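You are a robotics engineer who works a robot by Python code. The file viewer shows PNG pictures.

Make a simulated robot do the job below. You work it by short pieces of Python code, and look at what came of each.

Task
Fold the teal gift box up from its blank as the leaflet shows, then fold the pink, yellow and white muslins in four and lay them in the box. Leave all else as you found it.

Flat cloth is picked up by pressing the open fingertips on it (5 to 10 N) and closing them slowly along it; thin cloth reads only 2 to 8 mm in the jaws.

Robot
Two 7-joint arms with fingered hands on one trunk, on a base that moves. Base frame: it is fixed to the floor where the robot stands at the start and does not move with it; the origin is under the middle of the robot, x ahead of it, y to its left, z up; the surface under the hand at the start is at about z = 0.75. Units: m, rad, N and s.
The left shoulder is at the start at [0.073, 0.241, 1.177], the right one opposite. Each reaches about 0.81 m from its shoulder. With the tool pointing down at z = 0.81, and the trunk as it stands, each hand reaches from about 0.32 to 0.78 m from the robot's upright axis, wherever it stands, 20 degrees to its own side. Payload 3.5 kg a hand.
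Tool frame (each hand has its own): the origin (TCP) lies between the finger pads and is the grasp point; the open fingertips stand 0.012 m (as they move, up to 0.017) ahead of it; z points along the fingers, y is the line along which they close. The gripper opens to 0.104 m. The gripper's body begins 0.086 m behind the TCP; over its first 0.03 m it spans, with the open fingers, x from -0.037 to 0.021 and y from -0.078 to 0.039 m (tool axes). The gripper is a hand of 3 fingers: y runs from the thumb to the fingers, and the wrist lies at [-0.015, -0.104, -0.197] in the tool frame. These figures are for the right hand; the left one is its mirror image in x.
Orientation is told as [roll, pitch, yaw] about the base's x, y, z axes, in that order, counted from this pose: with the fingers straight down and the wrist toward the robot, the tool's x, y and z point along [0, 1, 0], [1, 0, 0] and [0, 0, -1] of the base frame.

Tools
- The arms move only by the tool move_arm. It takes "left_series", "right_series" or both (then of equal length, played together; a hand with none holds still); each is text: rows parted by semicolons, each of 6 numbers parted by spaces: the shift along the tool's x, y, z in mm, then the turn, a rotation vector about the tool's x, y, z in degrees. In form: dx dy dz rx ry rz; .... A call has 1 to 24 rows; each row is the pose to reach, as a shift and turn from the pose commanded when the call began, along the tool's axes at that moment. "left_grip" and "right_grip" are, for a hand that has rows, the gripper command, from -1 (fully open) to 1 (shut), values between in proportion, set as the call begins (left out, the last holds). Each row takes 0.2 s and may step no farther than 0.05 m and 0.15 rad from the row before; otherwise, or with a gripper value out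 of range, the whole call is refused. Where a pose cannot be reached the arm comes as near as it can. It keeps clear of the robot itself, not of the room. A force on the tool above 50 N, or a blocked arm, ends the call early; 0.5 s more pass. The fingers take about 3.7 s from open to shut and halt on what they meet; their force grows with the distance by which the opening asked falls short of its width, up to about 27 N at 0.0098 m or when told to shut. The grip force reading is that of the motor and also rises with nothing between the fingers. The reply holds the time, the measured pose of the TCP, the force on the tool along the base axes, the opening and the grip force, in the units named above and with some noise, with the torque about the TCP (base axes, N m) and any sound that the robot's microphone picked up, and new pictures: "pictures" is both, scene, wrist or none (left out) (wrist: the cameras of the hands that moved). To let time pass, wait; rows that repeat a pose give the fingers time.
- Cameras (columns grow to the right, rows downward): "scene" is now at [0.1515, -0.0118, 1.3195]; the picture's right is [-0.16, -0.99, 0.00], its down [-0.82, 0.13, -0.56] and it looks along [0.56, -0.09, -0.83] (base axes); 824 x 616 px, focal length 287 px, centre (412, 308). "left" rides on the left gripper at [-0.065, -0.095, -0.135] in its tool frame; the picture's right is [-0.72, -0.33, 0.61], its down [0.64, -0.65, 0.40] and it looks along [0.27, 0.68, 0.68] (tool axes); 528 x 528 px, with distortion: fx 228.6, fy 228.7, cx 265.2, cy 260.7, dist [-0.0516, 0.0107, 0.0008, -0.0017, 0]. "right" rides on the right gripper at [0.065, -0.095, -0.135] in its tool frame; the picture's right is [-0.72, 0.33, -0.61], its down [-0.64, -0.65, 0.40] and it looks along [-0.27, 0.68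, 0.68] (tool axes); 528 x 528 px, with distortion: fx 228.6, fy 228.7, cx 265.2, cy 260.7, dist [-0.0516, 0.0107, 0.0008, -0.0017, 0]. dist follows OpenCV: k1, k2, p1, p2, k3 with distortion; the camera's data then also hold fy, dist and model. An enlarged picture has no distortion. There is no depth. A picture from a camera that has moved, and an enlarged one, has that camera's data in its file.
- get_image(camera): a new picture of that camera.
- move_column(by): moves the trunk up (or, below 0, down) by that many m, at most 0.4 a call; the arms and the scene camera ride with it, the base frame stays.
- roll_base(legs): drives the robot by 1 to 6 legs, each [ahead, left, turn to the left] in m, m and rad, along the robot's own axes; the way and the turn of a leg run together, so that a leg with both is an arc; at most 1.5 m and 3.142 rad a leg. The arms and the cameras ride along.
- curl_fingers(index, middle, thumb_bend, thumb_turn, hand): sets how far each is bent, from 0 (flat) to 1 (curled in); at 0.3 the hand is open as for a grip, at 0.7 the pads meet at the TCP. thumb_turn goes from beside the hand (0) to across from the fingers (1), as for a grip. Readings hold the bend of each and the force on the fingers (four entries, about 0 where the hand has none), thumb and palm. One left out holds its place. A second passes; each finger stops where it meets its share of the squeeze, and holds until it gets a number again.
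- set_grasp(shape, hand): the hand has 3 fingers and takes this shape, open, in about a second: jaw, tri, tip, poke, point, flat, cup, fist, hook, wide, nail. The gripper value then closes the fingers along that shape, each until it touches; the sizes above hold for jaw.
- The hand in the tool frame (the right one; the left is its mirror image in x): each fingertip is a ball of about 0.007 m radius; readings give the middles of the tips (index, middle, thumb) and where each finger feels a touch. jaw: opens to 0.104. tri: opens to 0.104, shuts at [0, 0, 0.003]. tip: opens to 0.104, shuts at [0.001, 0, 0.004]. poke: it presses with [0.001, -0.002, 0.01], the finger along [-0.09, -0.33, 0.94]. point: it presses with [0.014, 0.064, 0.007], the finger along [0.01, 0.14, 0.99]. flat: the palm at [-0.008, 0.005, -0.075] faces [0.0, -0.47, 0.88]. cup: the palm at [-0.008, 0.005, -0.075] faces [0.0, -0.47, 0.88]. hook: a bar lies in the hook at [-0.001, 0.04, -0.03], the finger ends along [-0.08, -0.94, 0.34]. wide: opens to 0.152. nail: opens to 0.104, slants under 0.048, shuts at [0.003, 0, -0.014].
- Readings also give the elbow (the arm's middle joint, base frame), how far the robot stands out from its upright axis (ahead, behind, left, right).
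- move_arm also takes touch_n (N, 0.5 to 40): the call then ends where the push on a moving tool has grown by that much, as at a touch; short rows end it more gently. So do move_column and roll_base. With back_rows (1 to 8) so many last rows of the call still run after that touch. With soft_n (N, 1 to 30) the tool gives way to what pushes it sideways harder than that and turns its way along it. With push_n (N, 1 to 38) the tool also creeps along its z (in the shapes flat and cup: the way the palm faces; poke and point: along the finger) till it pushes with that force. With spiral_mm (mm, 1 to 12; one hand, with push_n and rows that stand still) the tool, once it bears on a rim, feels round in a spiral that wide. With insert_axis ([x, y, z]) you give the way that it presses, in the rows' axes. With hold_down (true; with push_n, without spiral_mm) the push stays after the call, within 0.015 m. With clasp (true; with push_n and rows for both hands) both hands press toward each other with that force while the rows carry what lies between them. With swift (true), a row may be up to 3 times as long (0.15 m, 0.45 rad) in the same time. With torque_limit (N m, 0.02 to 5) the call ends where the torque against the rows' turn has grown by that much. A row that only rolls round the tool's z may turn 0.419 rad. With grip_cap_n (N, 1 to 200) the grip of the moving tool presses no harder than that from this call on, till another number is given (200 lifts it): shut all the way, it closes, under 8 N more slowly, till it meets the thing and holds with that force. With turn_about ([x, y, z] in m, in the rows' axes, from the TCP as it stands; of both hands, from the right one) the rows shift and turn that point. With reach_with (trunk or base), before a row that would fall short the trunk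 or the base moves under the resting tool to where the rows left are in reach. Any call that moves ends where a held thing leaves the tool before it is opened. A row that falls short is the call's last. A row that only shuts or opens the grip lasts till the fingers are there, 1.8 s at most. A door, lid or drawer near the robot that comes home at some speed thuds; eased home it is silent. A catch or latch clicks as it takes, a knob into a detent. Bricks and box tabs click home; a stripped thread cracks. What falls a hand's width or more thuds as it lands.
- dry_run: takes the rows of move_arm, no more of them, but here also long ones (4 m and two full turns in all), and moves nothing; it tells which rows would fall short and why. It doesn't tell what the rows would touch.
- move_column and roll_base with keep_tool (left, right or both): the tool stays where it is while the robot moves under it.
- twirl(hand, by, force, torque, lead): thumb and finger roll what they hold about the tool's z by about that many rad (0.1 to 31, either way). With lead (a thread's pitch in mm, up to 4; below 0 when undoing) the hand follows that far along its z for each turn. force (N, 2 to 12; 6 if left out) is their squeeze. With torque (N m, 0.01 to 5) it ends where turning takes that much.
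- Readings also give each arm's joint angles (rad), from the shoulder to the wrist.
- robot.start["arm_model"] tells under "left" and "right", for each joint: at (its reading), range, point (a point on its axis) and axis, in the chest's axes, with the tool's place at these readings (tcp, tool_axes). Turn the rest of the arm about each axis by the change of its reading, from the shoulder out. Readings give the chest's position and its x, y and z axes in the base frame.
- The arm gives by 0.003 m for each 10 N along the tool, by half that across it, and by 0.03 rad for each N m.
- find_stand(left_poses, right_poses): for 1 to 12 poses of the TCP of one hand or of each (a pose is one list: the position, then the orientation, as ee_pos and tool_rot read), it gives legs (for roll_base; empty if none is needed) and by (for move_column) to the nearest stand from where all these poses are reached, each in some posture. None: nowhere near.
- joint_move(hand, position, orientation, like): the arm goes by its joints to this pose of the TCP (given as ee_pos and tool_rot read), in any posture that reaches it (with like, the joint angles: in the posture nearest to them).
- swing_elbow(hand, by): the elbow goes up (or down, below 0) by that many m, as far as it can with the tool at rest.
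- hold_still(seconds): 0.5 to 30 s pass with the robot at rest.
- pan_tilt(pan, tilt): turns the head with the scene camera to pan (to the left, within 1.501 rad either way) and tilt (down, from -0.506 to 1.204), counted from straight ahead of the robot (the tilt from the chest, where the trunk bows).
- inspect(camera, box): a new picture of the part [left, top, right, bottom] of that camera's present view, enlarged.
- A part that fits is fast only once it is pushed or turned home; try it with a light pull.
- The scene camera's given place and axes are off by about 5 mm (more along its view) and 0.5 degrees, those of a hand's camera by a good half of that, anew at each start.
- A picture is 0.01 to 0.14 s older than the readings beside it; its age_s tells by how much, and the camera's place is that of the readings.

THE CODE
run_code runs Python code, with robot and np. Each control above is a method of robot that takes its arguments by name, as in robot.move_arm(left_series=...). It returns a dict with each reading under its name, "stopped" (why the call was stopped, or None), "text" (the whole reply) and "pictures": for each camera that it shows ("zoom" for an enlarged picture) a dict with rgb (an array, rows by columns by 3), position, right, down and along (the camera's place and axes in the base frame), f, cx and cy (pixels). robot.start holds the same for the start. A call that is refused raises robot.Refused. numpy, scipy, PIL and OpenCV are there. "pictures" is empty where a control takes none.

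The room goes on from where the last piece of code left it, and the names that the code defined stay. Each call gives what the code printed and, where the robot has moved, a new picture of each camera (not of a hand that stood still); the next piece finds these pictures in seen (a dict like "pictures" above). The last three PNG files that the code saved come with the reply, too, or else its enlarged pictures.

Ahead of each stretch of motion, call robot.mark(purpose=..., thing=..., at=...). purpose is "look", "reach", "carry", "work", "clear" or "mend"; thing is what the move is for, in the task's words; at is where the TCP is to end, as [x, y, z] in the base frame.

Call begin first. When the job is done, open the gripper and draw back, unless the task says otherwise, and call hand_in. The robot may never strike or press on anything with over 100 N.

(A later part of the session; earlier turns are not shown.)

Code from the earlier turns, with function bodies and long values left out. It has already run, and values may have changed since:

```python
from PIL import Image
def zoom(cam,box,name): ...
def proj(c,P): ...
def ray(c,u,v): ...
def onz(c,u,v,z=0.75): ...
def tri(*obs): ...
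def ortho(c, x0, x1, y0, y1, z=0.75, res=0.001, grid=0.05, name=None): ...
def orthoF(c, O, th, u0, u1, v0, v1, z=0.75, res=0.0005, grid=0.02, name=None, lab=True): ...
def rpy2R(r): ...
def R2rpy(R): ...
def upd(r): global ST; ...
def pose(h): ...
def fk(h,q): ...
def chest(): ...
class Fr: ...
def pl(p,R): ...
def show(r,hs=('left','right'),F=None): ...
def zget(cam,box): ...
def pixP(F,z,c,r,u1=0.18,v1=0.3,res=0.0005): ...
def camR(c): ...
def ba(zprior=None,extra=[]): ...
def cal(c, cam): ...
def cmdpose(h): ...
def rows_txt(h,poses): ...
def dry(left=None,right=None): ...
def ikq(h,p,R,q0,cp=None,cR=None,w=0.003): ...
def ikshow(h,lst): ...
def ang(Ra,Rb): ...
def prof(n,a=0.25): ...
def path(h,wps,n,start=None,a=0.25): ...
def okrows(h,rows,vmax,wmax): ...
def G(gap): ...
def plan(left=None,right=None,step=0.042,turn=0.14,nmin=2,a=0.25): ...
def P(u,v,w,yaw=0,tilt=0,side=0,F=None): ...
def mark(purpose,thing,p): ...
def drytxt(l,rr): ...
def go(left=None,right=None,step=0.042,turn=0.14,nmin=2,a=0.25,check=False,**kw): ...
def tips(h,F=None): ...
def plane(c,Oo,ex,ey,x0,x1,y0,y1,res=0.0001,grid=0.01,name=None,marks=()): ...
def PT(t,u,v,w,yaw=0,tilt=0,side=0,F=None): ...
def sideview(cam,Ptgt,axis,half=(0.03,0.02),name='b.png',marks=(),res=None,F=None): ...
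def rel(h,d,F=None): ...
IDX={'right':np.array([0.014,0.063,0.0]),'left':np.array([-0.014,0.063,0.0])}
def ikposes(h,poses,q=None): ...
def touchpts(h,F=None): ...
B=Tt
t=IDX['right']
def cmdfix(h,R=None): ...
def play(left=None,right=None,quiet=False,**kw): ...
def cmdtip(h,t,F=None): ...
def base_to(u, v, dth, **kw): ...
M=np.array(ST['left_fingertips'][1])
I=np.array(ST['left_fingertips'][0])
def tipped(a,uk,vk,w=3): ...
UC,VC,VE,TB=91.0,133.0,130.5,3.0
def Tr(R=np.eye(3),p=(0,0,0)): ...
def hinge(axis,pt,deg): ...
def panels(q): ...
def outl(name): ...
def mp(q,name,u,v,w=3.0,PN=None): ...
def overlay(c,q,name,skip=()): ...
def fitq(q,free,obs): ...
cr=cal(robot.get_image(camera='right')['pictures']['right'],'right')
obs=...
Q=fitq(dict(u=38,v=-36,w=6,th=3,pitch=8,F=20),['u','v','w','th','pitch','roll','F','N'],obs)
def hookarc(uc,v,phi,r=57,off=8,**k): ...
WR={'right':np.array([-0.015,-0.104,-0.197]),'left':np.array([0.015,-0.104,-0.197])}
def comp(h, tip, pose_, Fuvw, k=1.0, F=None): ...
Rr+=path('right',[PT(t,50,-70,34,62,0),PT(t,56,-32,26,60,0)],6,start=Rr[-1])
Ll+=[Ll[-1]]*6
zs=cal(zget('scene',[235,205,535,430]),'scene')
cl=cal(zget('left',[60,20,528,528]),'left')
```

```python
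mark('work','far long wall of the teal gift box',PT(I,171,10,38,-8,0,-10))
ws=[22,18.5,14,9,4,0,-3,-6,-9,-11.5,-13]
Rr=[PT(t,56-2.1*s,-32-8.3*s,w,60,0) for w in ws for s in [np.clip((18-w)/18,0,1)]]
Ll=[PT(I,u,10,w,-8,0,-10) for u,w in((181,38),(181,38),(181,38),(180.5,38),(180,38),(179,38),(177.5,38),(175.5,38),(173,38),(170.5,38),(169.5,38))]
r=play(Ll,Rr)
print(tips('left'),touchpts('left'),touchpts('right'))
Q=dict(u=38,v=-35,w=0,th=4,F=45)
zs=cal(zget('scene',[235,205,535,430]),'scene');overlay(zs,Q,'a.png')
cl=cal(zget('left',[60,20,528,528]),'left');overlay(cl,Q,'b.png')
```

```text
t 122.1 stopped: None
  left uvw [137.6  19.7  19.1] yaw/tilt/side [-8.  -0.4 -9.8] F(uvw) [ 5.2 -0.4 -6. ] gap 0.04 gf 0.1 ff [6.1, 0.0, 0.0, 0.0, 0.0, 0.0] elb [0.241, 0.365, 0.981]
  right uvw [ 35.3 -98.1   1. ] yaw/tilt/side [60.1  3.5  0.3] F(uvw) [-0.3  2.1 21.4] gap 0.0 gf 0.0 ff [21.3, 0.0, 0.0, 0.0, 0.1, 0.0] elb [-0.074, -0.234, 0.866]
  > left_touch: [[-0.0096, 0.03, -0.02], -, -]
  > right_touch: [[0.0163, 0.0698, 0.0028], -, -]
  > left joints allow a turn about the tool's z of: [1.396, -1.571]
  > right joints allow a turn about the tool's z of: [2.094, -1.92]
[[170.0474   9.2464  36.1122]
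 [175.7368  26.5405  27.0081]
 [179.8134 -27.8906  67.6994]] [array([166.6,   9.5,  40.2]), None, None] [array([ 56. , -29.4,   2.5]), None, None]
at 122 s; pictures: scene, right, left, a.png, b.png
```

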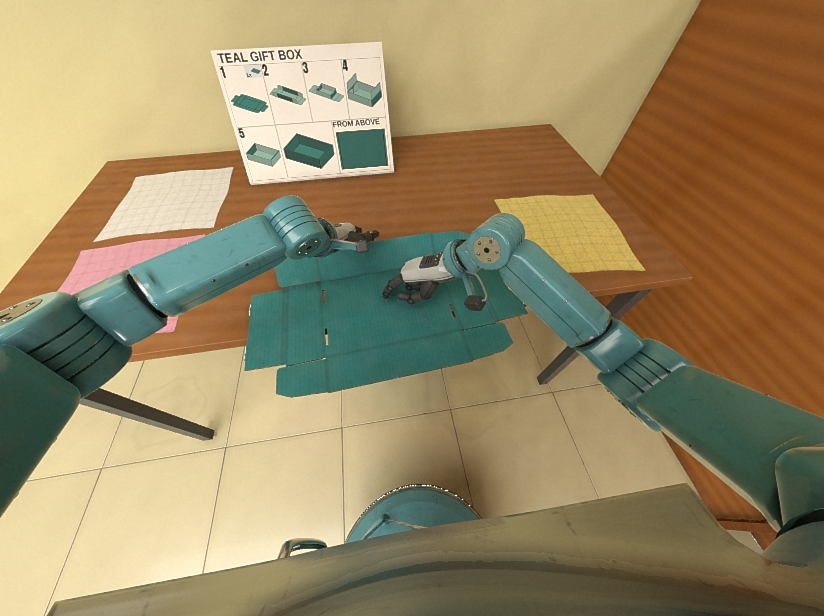

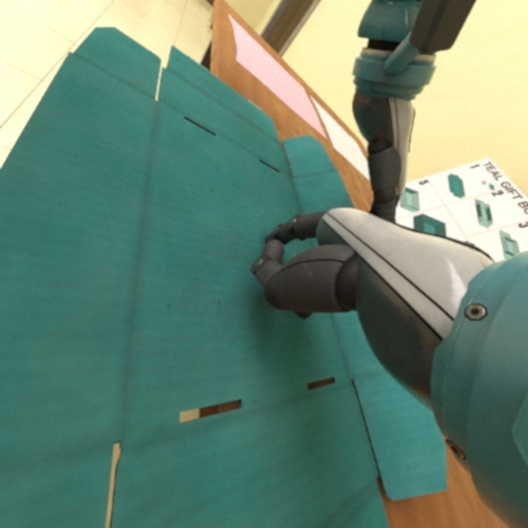

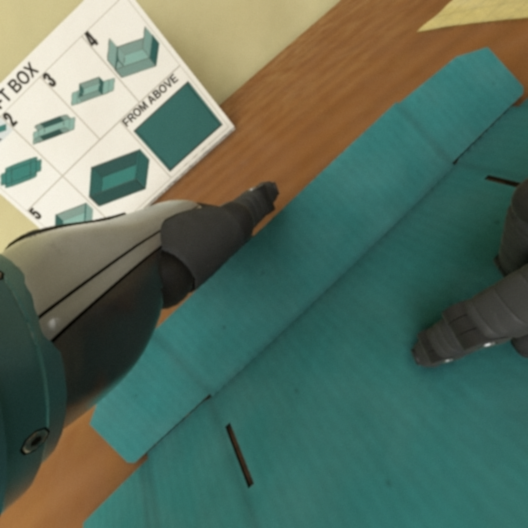

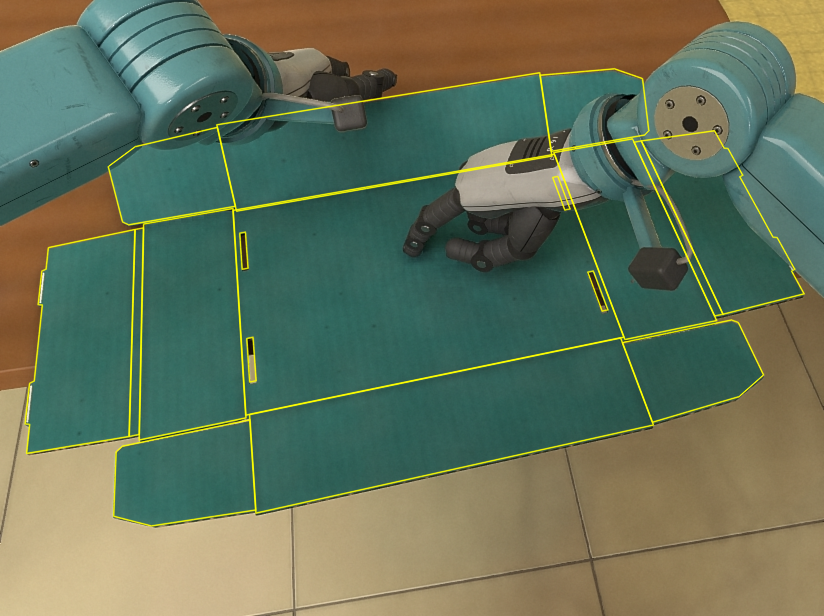

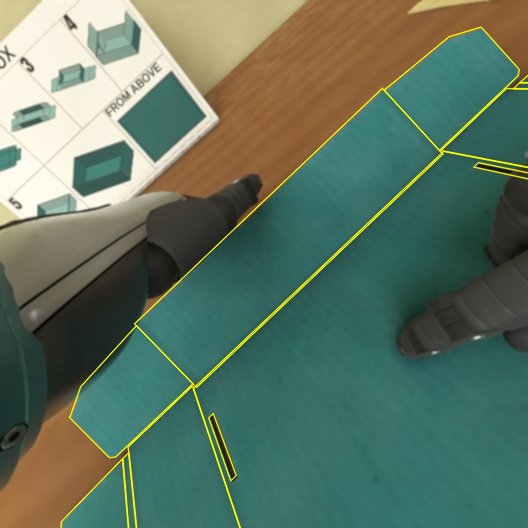

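```python
mark('work','far long wall of the teal gift box',hookarc(126,10,100))
phis=[49,55,62,69,76,83,89,94,98,101,102]
Ll=[hookarc(125,10,a,r=57,off=6.5) for a in phis]
Rr=[rel('right',(3*min(1,(i+1)/6),2*min(1,(i+1)/6),0)) for i in range(len(phis))]
r=play(Ll,Rr)
print(tips('left'),touchpts('left'),touchpts('right'))
Q=dict(u=38,v=-35,w=0,th=4,F=100)
zs=cal(zget('scene',[235,205,535,430]),'scene');overlay(zs,Q,'a.png')
cl=cal(zget('left',[60,20,528,528]),'left');overlay(cl,Q,'b.png')
```

```text
t 124.6 stopped: None
  left uvw [88.6 19.9 42.5] yaw/tilt/side [-7.9  0.1 -9.9] F(uvw) [ 5.7  1.2 -2.3] gap 0.0397 gf 0.1 ff [4.5, 0.0, 0.0, 0.1, 0.0, 0.0] elb [0.239, 0.393, 0.98]
  right uvw [ 37.8 -94.7   2.9] yaw/tilt/side [60.4  4.   0.4] F(uvw) [-2.6  3.  25.6] gap 0.0 gf 0.1 ff [25.2, 0.0, 0.0, 0.0, 0.0, 0.0] elb [-0.071, -0.232, 0.867]
  > left_touch: [[-0.0113, 0.0288, -0.0105], -, -]
  > right_touch: [[0.0162, 0.0661, 0.0048], -, -]
  > left joints allow a turn about the tool's z of: [2.094, -2.094]
  > right joints allow a turn about the tool's z of: [1.571, -1.745]
[[120.5193  10.8268  60.0292]
 [126.6901  26.8794  50.7154]
 [130.5232 -27.4125  91.6159]] [array([115.8,   6.8,  54.8]), None, None] [array([ 56.4, -29. ,   2.8]), None, None]
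at 125 s; pictures: scene, right, left, a.png, b.png
```

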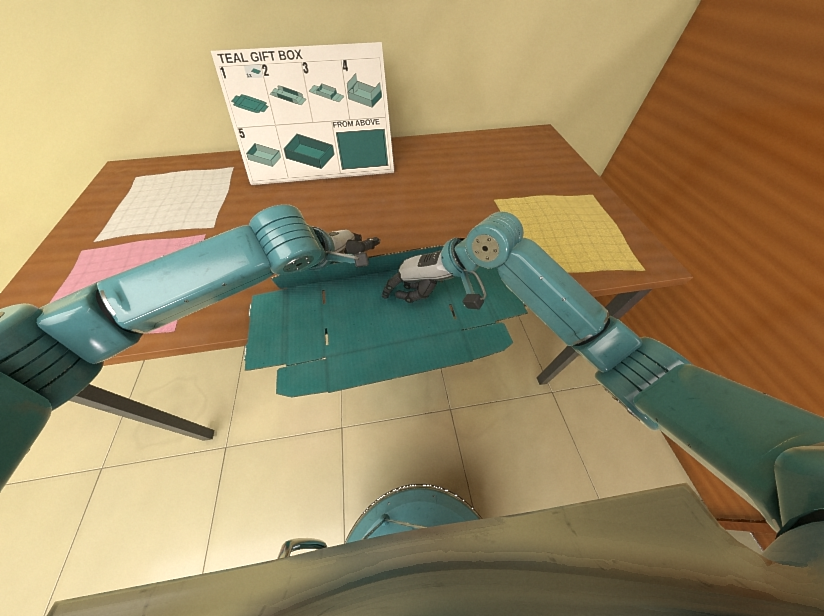

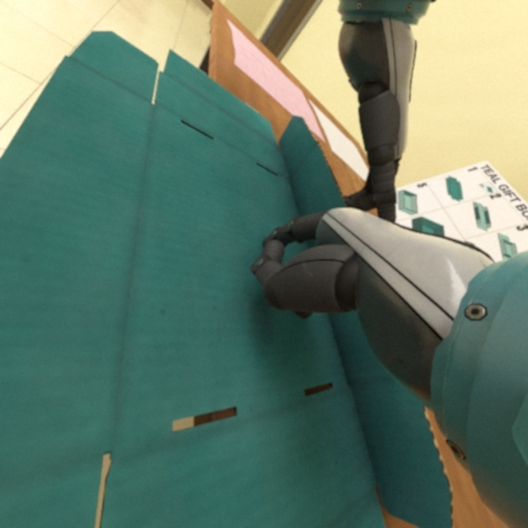

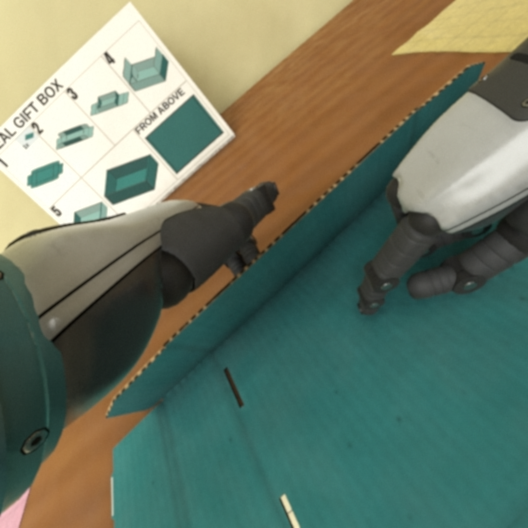

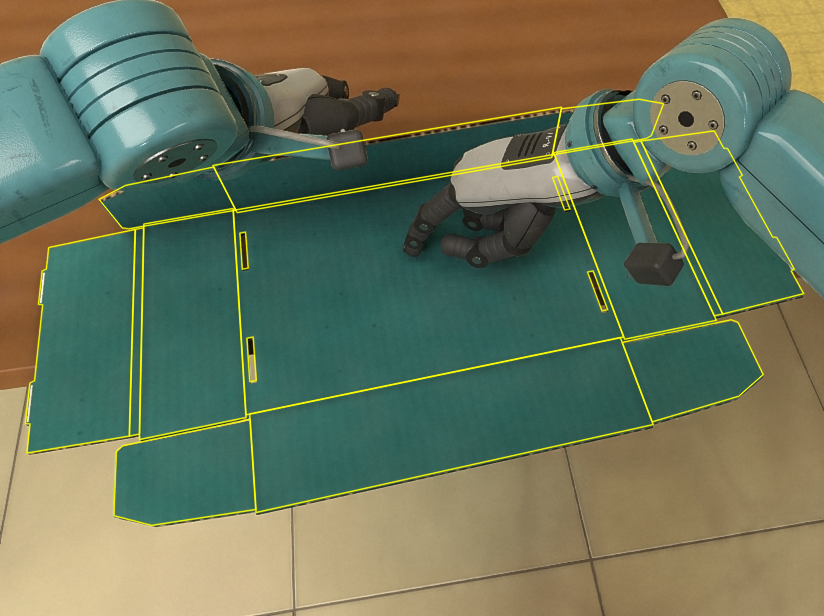

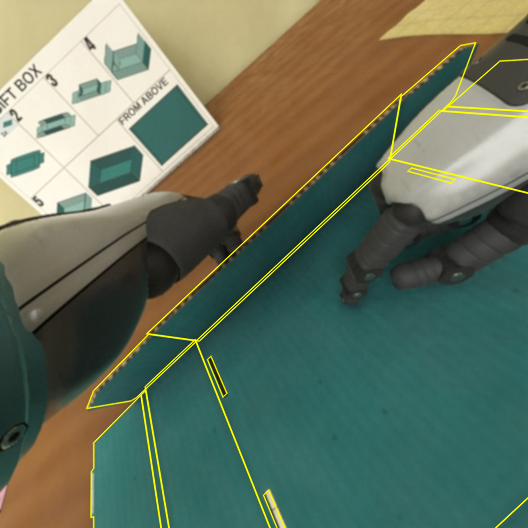

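```python
mark('clear','far long wall of the teal gift box',PT(I,146,10,60,-8,0,-10))
r=go(left=[PT(I,146,10,59,-8,0,-10)],step=0.008)
print(tips('left'),touchpts('left'))
Q=dict(u=38,v=-35,w=0,th=4,F=88)
zs=cal(zget('scene',[235,205,535,430]),'scene');overlay(zs,Q,'a.png')
cl=cal(zget('left',[60,20,528,528]),'left');overlay(cl,Q,'b.png')
```

```text
t 126.1 stopped: None
  left uvw [113.2  20.5  42.4] yaw/tilt/side [-8.  -0.  -9.9] F(uvw) [ 1.8  0.9 -1.4] gap 0.04 gf 0.1 ff [1.7, 0.0, 0.0, 0.1, 0.0, 0.1] elb [0.243, 0.381, 0.987]
  > left_touch: [[-0.0087, 0.0279, -0.017], -, -]
  > right_touch: [[0.0159, 0.0669, 0.0044], -, -]
  > left joints allow a turn about the tool's z of: [1.745, -1.745]
[[145.1646  11.275   59.8634]
 [151.349   27.3178  50.5418]
 [155.1545 -26.993   91.4198]] [array([140.1,  11. ,  60.6]), None, None]
at 126 s; pictures: scene, right, left, a.png, b.png
```

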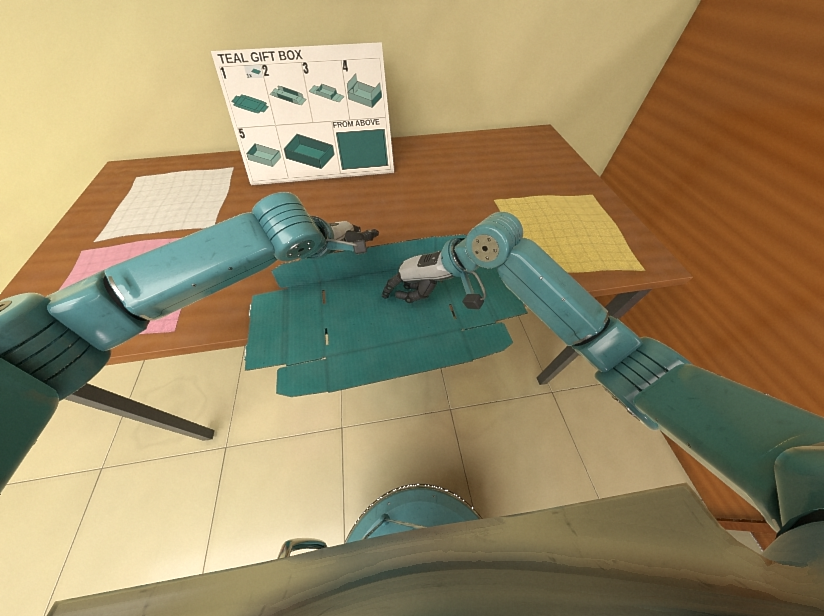

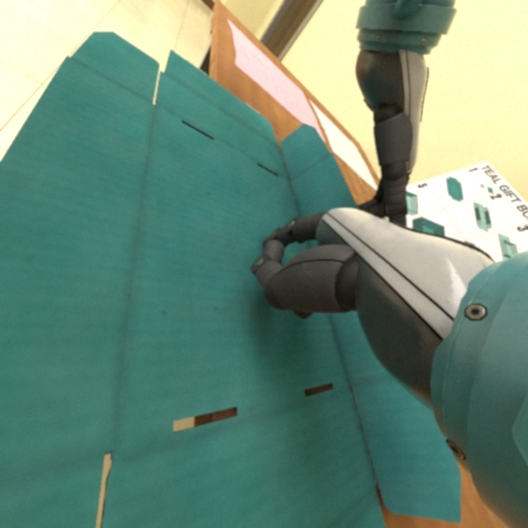

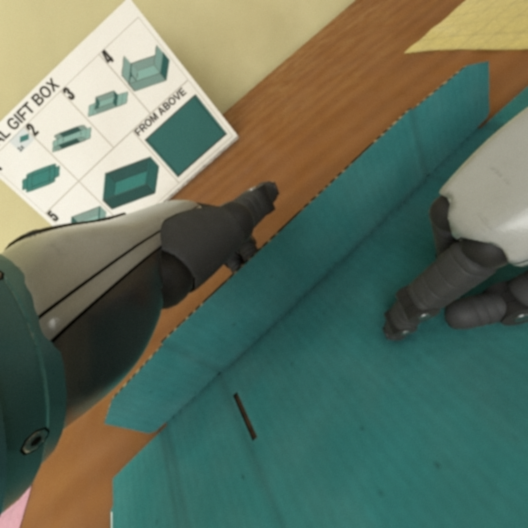

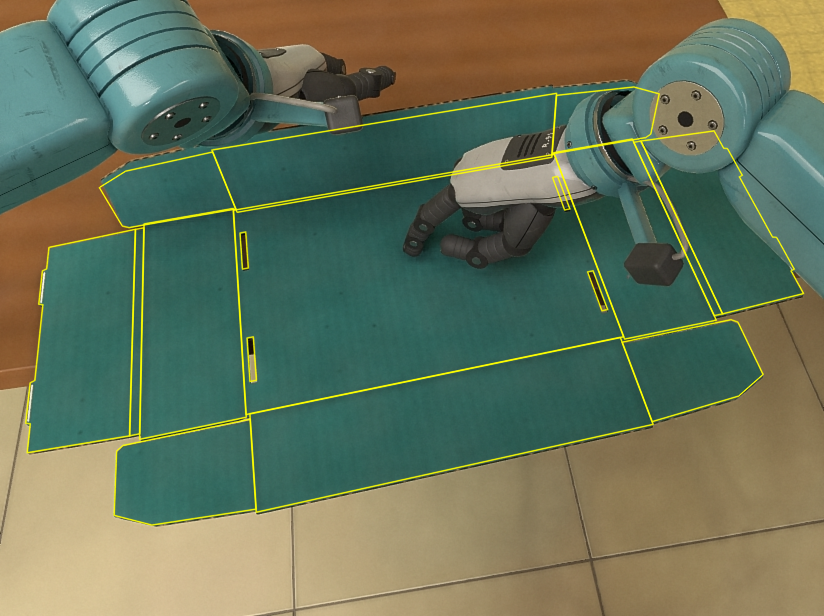

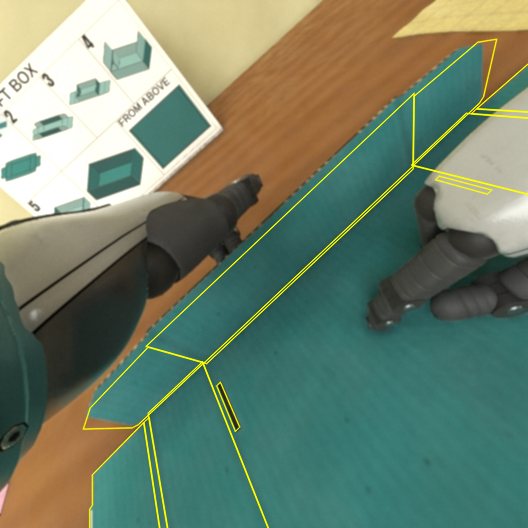

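```python
mark('work','far long wall of the teal gift box',hookarc(126,10,137))
phis=[83,91,100,109,117,124,130,134,136.5]
Ll=[hookarc(125,10,a,r=57,off=7.5) for a in phis]
print(drytxt(Ll,None).split('\n')[0])
r=play(left=Ll)
print(tips('left'),touchpts('left'),touchpts('right'))
Q=dict(u=38,v=-35,w=0,th=4,F=136)
zs=cal(zget('scene',[235,205,535,430]),'scene');overlay(zs,Q,'a.png')
cl=cal(zget('left',[60,20,528,528]),'left');overlay(cl,Q,'b.png')
```

```text
every row is in reach
t 128.4 stopped: None
  left uvw [57.8 19.6 32.6] yaw/tilt/side [ -8.    0.4 -10. ] F(uvw) [ 5.6 -0.5  1.7] gap 0.0397 gf 0.0 ff [4.1, 1.6, 0.1, 0.0, 0.0, 0.0] elb [0.234, 0.407, 0.97]
  > left_touch: [[-0.0111, 0.0268, -0.01], [0.0052, 0.0339, -0.0041], -]
  > right_touch: [[0.0159, 0.0666, 0.0046], -, -]
  > left joints allow a turn about the tool's z of: [2.443, -2.443]
[[ 88.8994   9.899   51.3239]
 [ 96.907   26.2114  41.6083]
 [ 99.3673 -27.7349  82.0375]] [array([83. ,  6.8, 44.6]), array([92.1, 20.6, 36. ]), None] [array([ 56.4, -28.5,   3.4]), None, None]
at 128 s; pictures: scene, right, left, a.png, b.png
```

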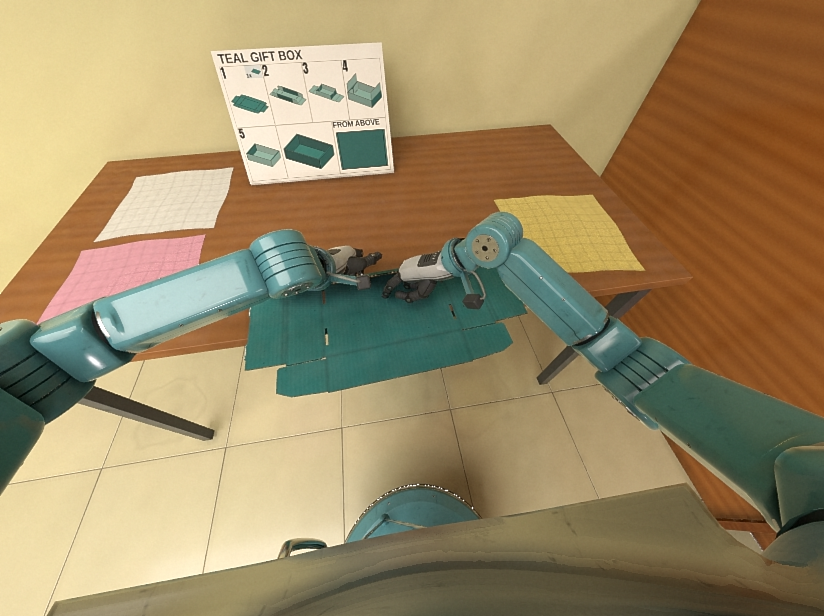

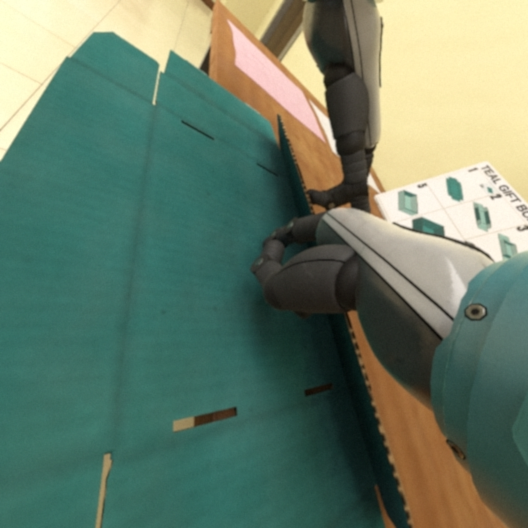

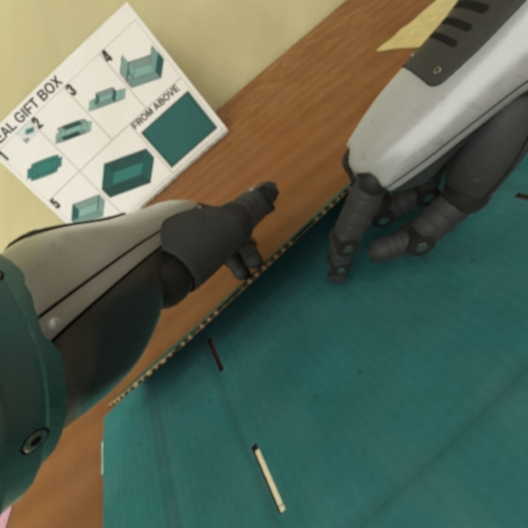

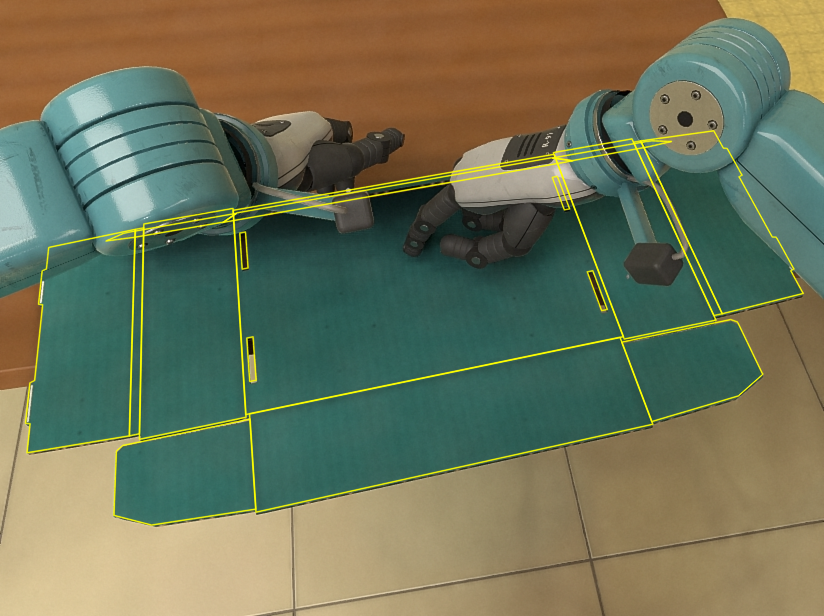

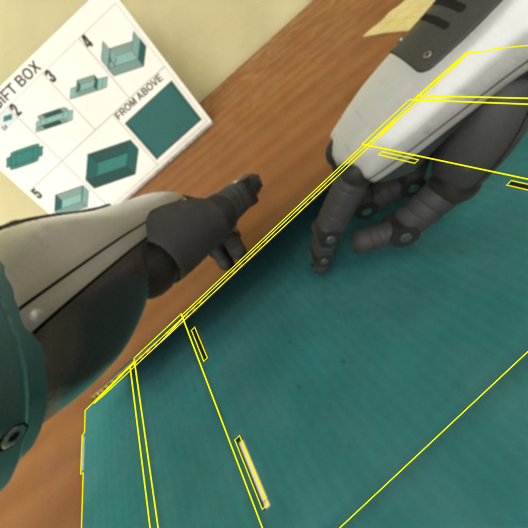

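```python
mark('clear','far long wall of the teal gift box',hookarc(125,10,76,r=60))
Ll=[hookarc(125,10,a,r=r_,off=7.5) for a,r_ in((132,57),(123,58),(111,59),(98,60),(87,61),(79,62),(76,62))]
r=play(left=Ll)
print(tips('left'),touchpts('left'),touchpts('right'))
Q=dict(u=38,v=-35,w=0,th=4,F=88)
zs=cal(zget('scene',[235,205,535,430]),'scene');overlay(zs,Q,'a.png')
cl=cal(zget('left',[60,20,528,528]),'left');overlay(cl,Q,'b.png')
```

```text
t 131.1 stopped: None
  left uvw [115.   20.1  41.6] yaw/tilt/side [-8.  -0.  -9.9] F(uvw) [ 0.2  0.9 -1.6] gap 0.0397 gf 0.0 ff [0.5, 0.1, 0.1, 0.0, 0.0, 0.0] elb [0.242, 0.38, 0.985]
  > left_touch: [[-0.009, 0.027, -0.0184], -, -]
  > right_touch: [[0.0162, 0.0668, 0.0048], -, -]
  > left joints allow a turn about the tool's z of: [1.745, -1.745]
[[147.2569  10.8237  59.6889]
 [153.0052  25.9154  50.4409]
 [156.9627 -27.3099  90.6198]] [array([141. ,  10.8,  61.3]), None, None] [array([ 56.4, -28.4,   2.8]), None, None]
at 131 s; pictures: scene, left, a.png, b.png
```

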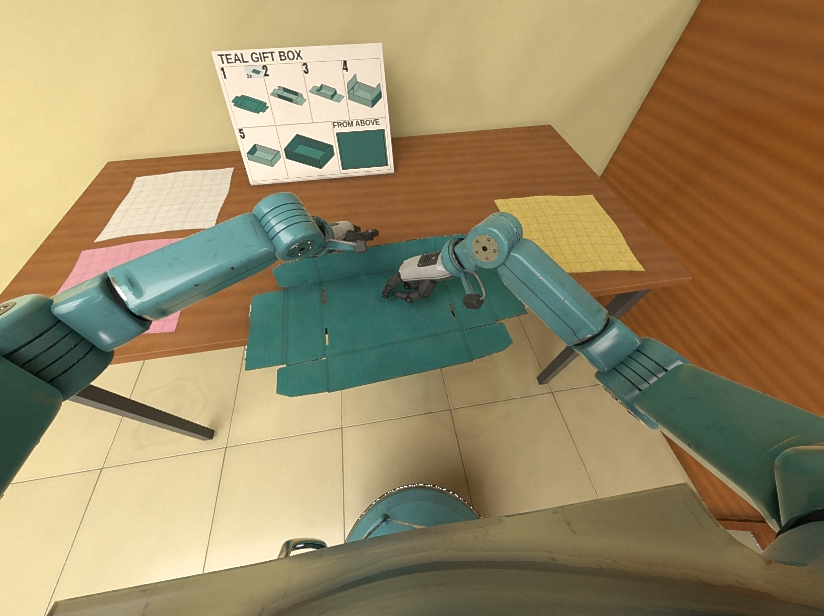

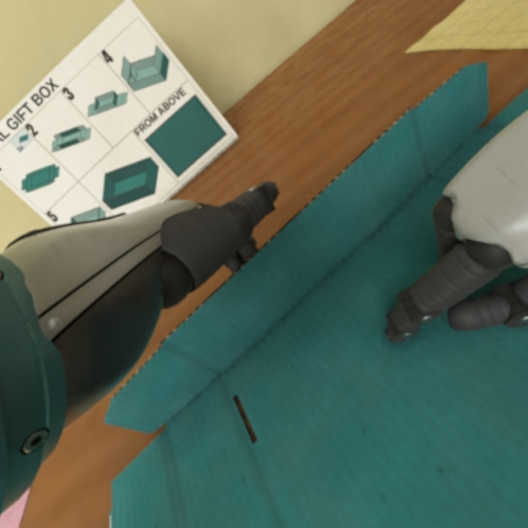

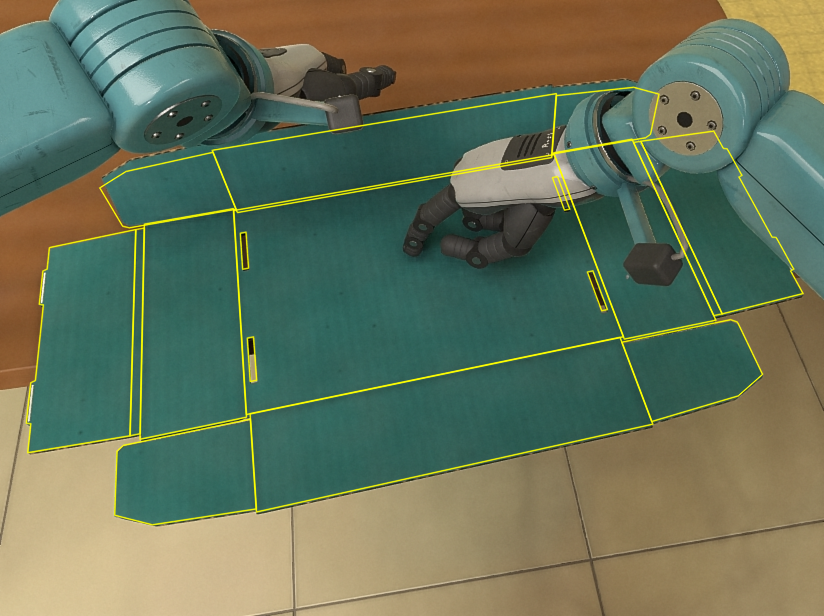

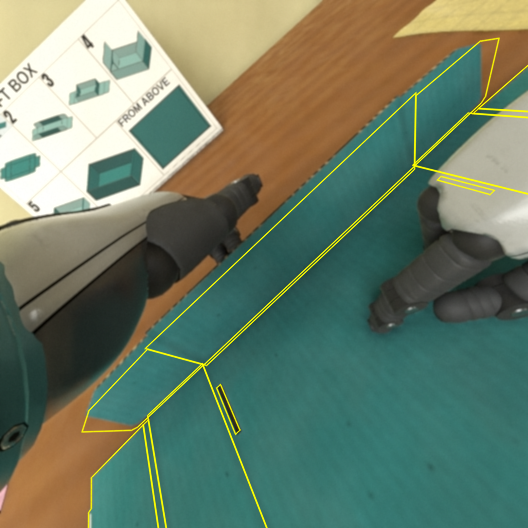

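```python
def holdpose(h,u,v,yaw,N,F=None,w0=8.0,tilt=0):
    a=np.radians(yaw);dy=0.30*N
    return PT(IDX[h],u-dy*np.cos(a),v-dy*np.sin(a),w0-0.85*N,yaw,tilt,F=F)
mark('reach','hold down the floor of the teal gift box',PT(t,38,-32,8,75,0))
Rr=path('right',[PT(t,56,-32,10,60,0),PT(t,47,-32,17,68,0),PT(t,38,-32,10,75,0),holdpose('right',38,-32,75,20)],11)
Ll=path('left',[PT(I,155,18,58,-8,0,-10)],4);Ll+=[Ll[-1]]*7
r=play(Ll,Rr);print(touchpts('left'),touchpts('right'),tips('left'))
Q=dict(u=38,v=-35,w=0,th=4,F=72)
cl=cal(zget('left',[60,20,528,528]),'left');overlay(cl,Q,'b.png')
def hookarcM(uc,v,phi,r):
    a=np.radians(phi);off=9
    return PT(M,uc+r*np.cos(a)+off*np.sin(a),v,1.5+r*np.sin(a)-off*np.cos(a),-8,0,-10)
Ll=[hookarc(125,18,a,r=57,off=7.5) for a in(73,82,95,109,122)]+[hookarcM(124,35,a,r_) for a,r_ in((134,48),(145,50),(154,52),(161,53),(166,53),(169,53))]
for p in Ll: print((B.inv(p[0]+p[1]@I)*1000).round(1),(B.inv(p[0]+p[1]@M)*1000).round(1))
print(drytxt(Ll,None).split('\n')[0])
```

```text
t 134.5 stopped: None
  left uvw [123.2  27.9  39.8] yaw/tilt/side [-8.  -0.  -9.8] F(uvw) [-0.3  0.1 -1.4] gap 0.0397 gf 0.1 ff [0.1, 0.0, 0.0, 0.0, 0.1, 0.0] elb [0.242, 0.382, 0.986]
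  right uvw [  33.5 -101.9    2.2] yaw/tilt/side [74.8  2.9  0.4] F(uvw) [-0.4 -2.9 18.3] gap 0.0 gf 0.0 ff [18.4, 0.0, 0.0, 0.0, 0.0, 0.1] elb [-0.057, -0.238, 0.88]
  > right_touch: [[0.0151, 0.0686, 0.0031], -, -]
  > left joints allow a turn about the tool's z of: [1.571, -1.745]
  > right joints allow a turn about the tool's z of: [2.269, -1.745]
[] [array([ 36.9, -31.7,   2.7]), None, None] [[155.701   18.2727  56.4998]
 [161.1878  33.6603  48.6628]
 [165.1341 -19.6445  88.7373]]
[148.8  18.   53.8] [154.8  34.2  43.9]
[140.4  18.   56.9] [146.4  34.2  47. ]
[127.5  18.   58.9] [133.5  34.2  49.1]
[113.5  18.   57.8] [119.5  34.2  48. ]
[101.2  18.   53.8] [107.2  34.2  43.9]
[91.1 18.8 52.2] [97.1 35.  42.3]
[82.2 18.8 47.4] [88.2 35.  37.6]
[75.2 18.8 42.3] [81.2 35.  32.4]
[70.8 18.8 37.1] [76.8 35.  27.3]
[68.7 18.8 32.9] [74.8 35.  23.1]
[67.7 18.8 30.3] [73.7 35.  20.4]
every row is in reach
at 134 s; pictures: scene, right, left, b.png
```

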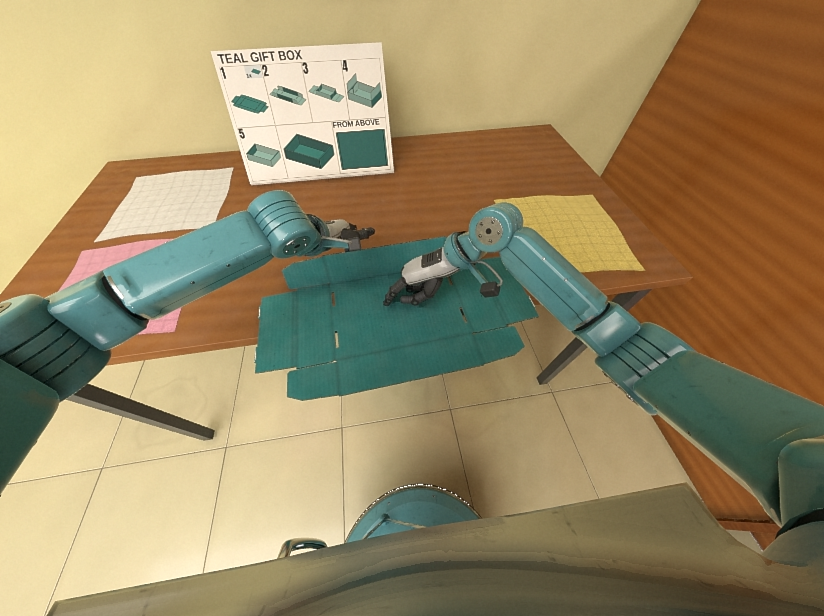

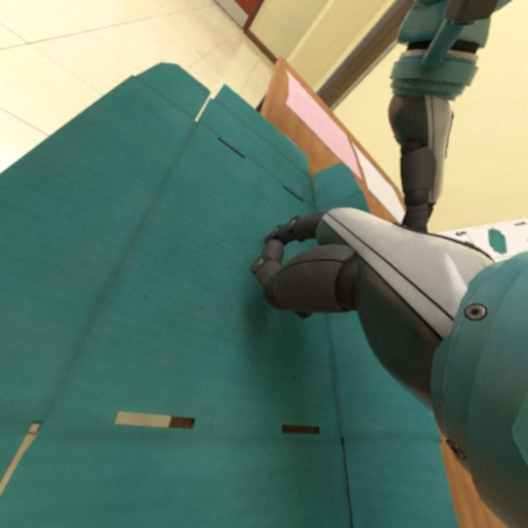

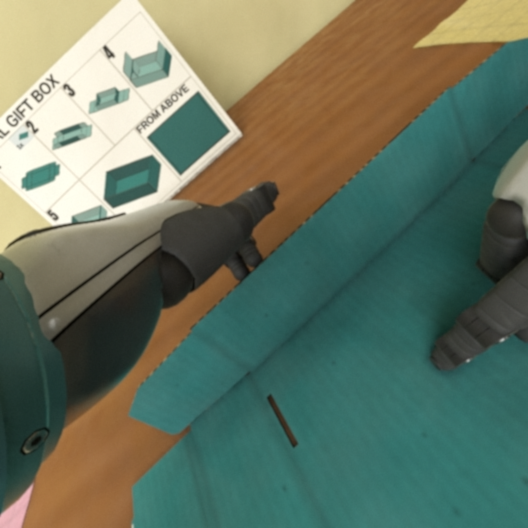

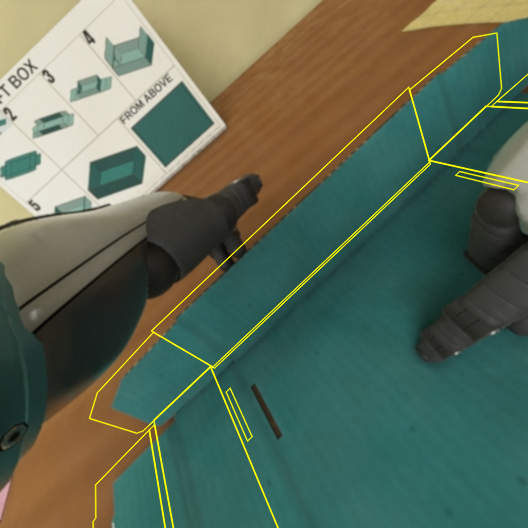

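```python
zs=cal(zget('scene',[245,205,545,430]),'scene');Image.fromarray(zs['rgb']).save('a.png')
Image.fromarray(cl['rgb']).save('b.png')
cr=cal(robot.get_image(camera='right')['pictures']['right'],'right')
```

```text
at 134 s; pictures: a.png, b.png
```

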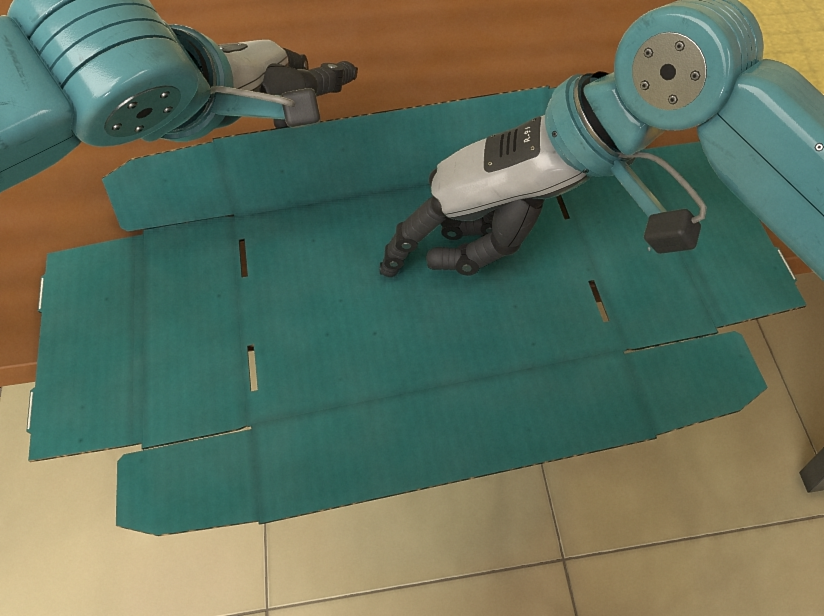

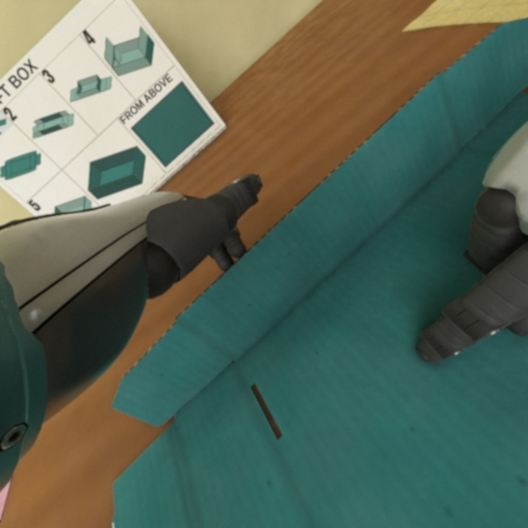

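```python
obs=[(zs,('N',-159.5,130.5,3),(259,522.5)),(zs,('N',-159.5,-130.5,3),(657,437)),(zs,('floor',48.7,126.8,3),(243,257.5)),(zs,('floor',-48.7,126.8,3),(252.5,368)),(zs,('floor',-48.7,-126.8,3),(599,301)),
(zs,('FL',141.5,217,3),(102.5,180)),(cl,('FL',141.5,217,3),(112,407)),(cl,('floor',48.7,126.8,3),(266,411)),(zs,('Li',-86,274,3),(29,459.5)),(zs,('Ri',-86,-274,3),(805,305))]
Q=fitq(dict(Q,F=72),['u','v','th','F'],obs);print(Q)
overlay(zs,Q,'a.png');overlay(cl,Q,'b.png')
def KF(): return Fr(B.p(Q['u']/1000,Q['v']/1000)[:2],B.th+np.radians(Q['th']),0.7503)
K=KF();print(tips('right',K)[0],tips('left',K))
```

```text
res mm [-0.1  0.7  0.6  0.1 -0.  -0.1 -0.3 -0.4  0.3 -0.5 -0.4 -1.6 -1.4  0.  -0.6 -1.  -0.9  1.4  2.3 -0.1]
{'u': 26.78, 'v': -55.28, 'w': 0, 'th': 3.55, 'F': 65.38}
[11.9413 20.6431  7.0015] [[133.2279  65.4289  56.4998]
 [139.657   80.4472  48.6628]
 [140.2952  27.0003  88.7373]]
at 134 s; pictures: a.png, b.png
```

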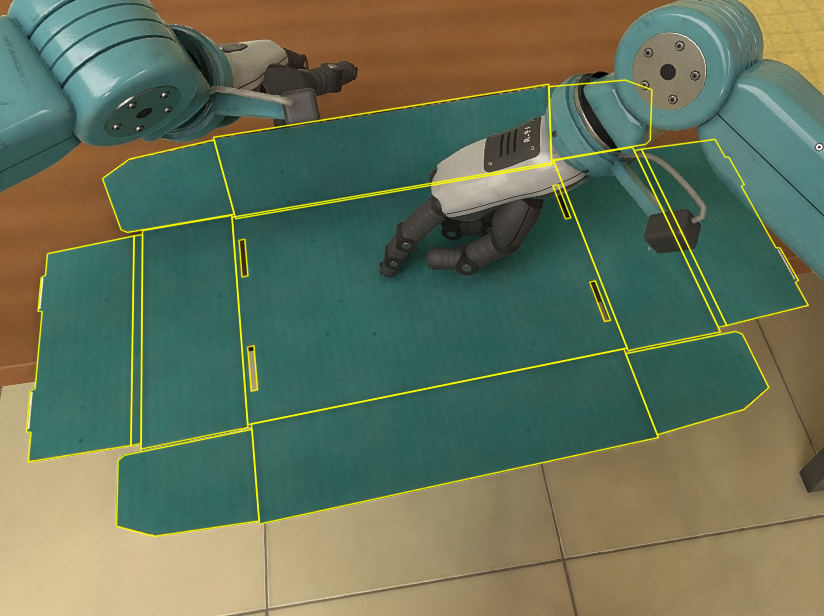

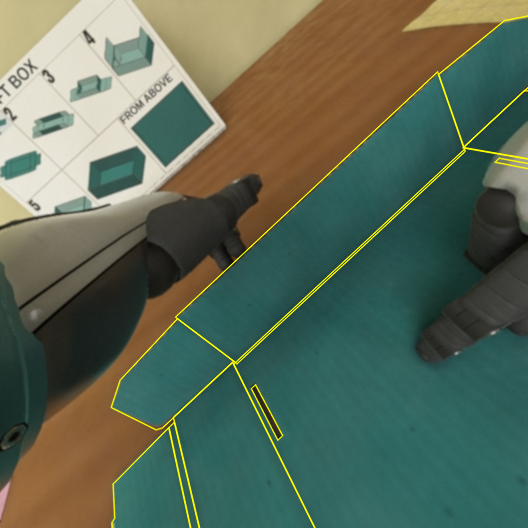

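```python
def harc(tip,v,phi,r,off):
    a=np.radians(phi);return PT(tip,90.5+r*np.cos(a)+off*np.sin(a),v,1.5+r*np.sin(a)-off*np.cos(a),-11,0,-10,F=K)
Ll=[harc(I,v,a,57,7.5) for v,a in((72,59),(79,65),(80,76),(80,91),(80,107),(80,121))]+[harc(M,95.5,a,r_,9) for a,r_ in((134,48),(146,50),(156,52),(164,53),(170,53),(174,53),(175.5,53))]
yaws=list(75-27*prof(7))+[48]*6
Rr=[holdpose('right',38,-32,y,20) for y in yaws]
print(drytxt(Ll,Rr).split('\n')[0])
mark('work','far long wall of the teal gift box',Ll[-1])
r=play(Ll,Rr);print(touchpts('left',K),touchpts('right',K),tips('left',K))
zs=cal(zget('scene',[245,205,545,430]),'scene');overlay(zs,dict(Q,F=174),'a.png')
cl=cal(zget('left',[60,20,528,528]),'left');overlay(cl,dict(Q,F=174),'b.png')
```

```text
every row is in reach
t 137.7 stopped: None
  left uvw [32.5 37.6 25.4] yaw/tilt/side [-7.   3.3 -9.8] F(uvw) [16.2  4.6 26.9] gap 0.0397 gf 0.1 ff [7.8, 24.5, 0.0, 0.0, 0.0, 0.0] elb [0.224, 0.435, 0.964]
  right uvw [  1.  -89.    4.3] yaw/tilt/side [48.3  3.2  0.8] F(uvw) [-2.6  0.1 20.3] gap 0.0961 gf 0.1 ff [20.2, 0.0, 0.1, 0.0, 0.1, 0.0] elb [-0.1, -0.224, 0.848]
  > left_touch: [[-0.0121, 0.0285, -0.0104], [0.0138, 0.036, -0.0043], -]
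  > right_touch: [[0.015, 0.066, 0.0046], -, -]
  > left joints allow a turn about the tool's z of: [0.873, -2.094]
  > right joints allow a turn about the tool's z of: [1.396, -3.142]
[array([36.9, 77.3, 39.3]), array([49.3, 99.9, 29.4]), None] [array([ 8.6, 25.2,  3.6]), None, None] [[40.7889 82.1095 45.7842]
 [53.0564 97.1126 37.1846]
 [48.363  43.5048 77.0433]]
at 138 s; pictures: scene, right, left, a.png, b.png
```

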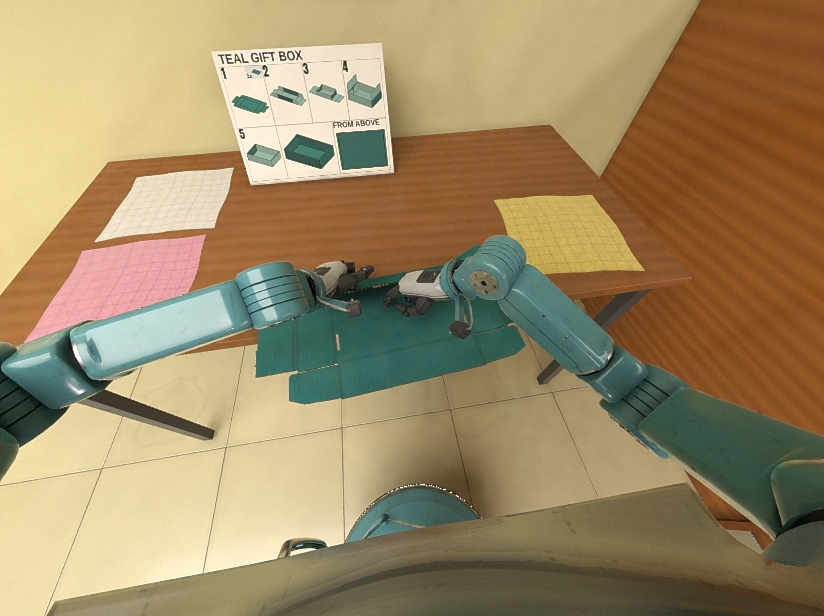

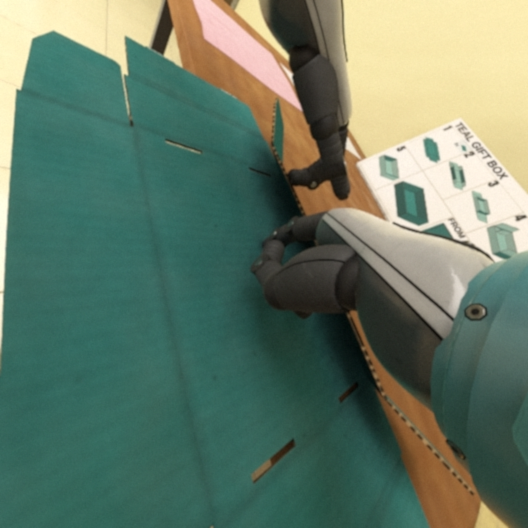

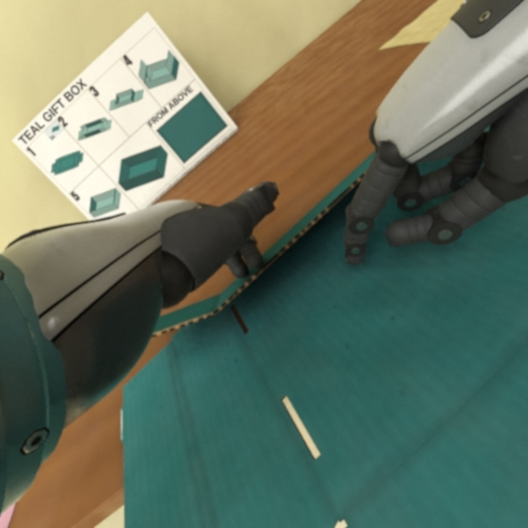

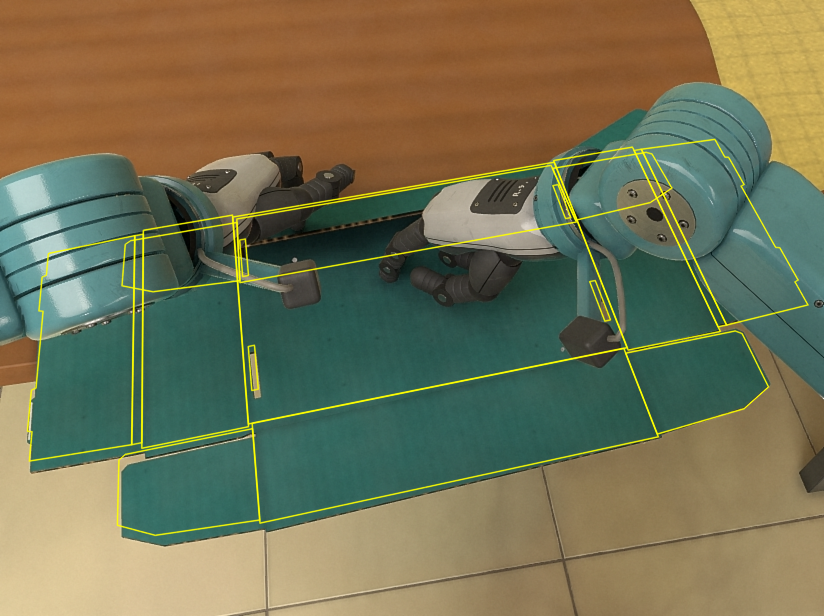

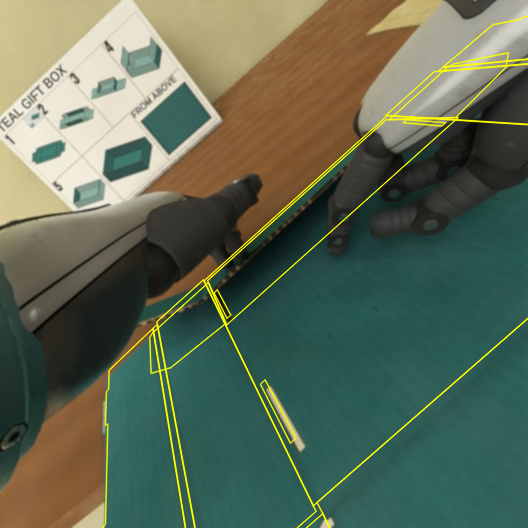

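```python
zoom('right',[220,60,420,260],'c.png')
Ll=[harc(M,95.5,a,r_,9) for a,r_ in((169,53),(159,52),(148,50),(136,49))]+[harc(I,80,a,r_,7.5) for a,r_ in((122,57),(106,59),(90,60),(76,61),(67,62),(63,62))]
mark('clear','far long wall of the teal gift box',Ll[-1])
r=play(left=Ll);print(touchpts('left',K),touchpts('right',K),tips('left',K))
zs=cal(zget('scene',[245,205,545,430]),'scene');Image.fromarray(zs['rgb']).save('a.png')
cl=cal(zget('left',[60,20,528,528]),'left');Image.fromarray(cl['rgb']).save('b.png')
```

```text
t 141.0 stopped: None
  left uvw [114.5  42.1  35.6] yaw/tilt/side [-7.6  0.1 -9.8] F(uvw) [-0.3  0.5 -1.5] gap 0.04 gf 0.1 ff [0.0, 0.1, 0.0, 0.0, 0.1, 0.0] elb [0.24, 0.399, 0.984]
  > right_touch: [[0.0156, 0.0667, 0.0049], -, -]
  > left joints allow a turn about the tool's z of: [1.745, -1.745]
[] [array([ 8.1, 26. ,  2.9]), None, None] [[124.9494  79.3711  51.9451]
 [131.394   96.5192  43.7568]
 [132.7254  42.0147  84.6334]]
at 141 s; pictures: scene, left, c.png, a.png, b.png
```

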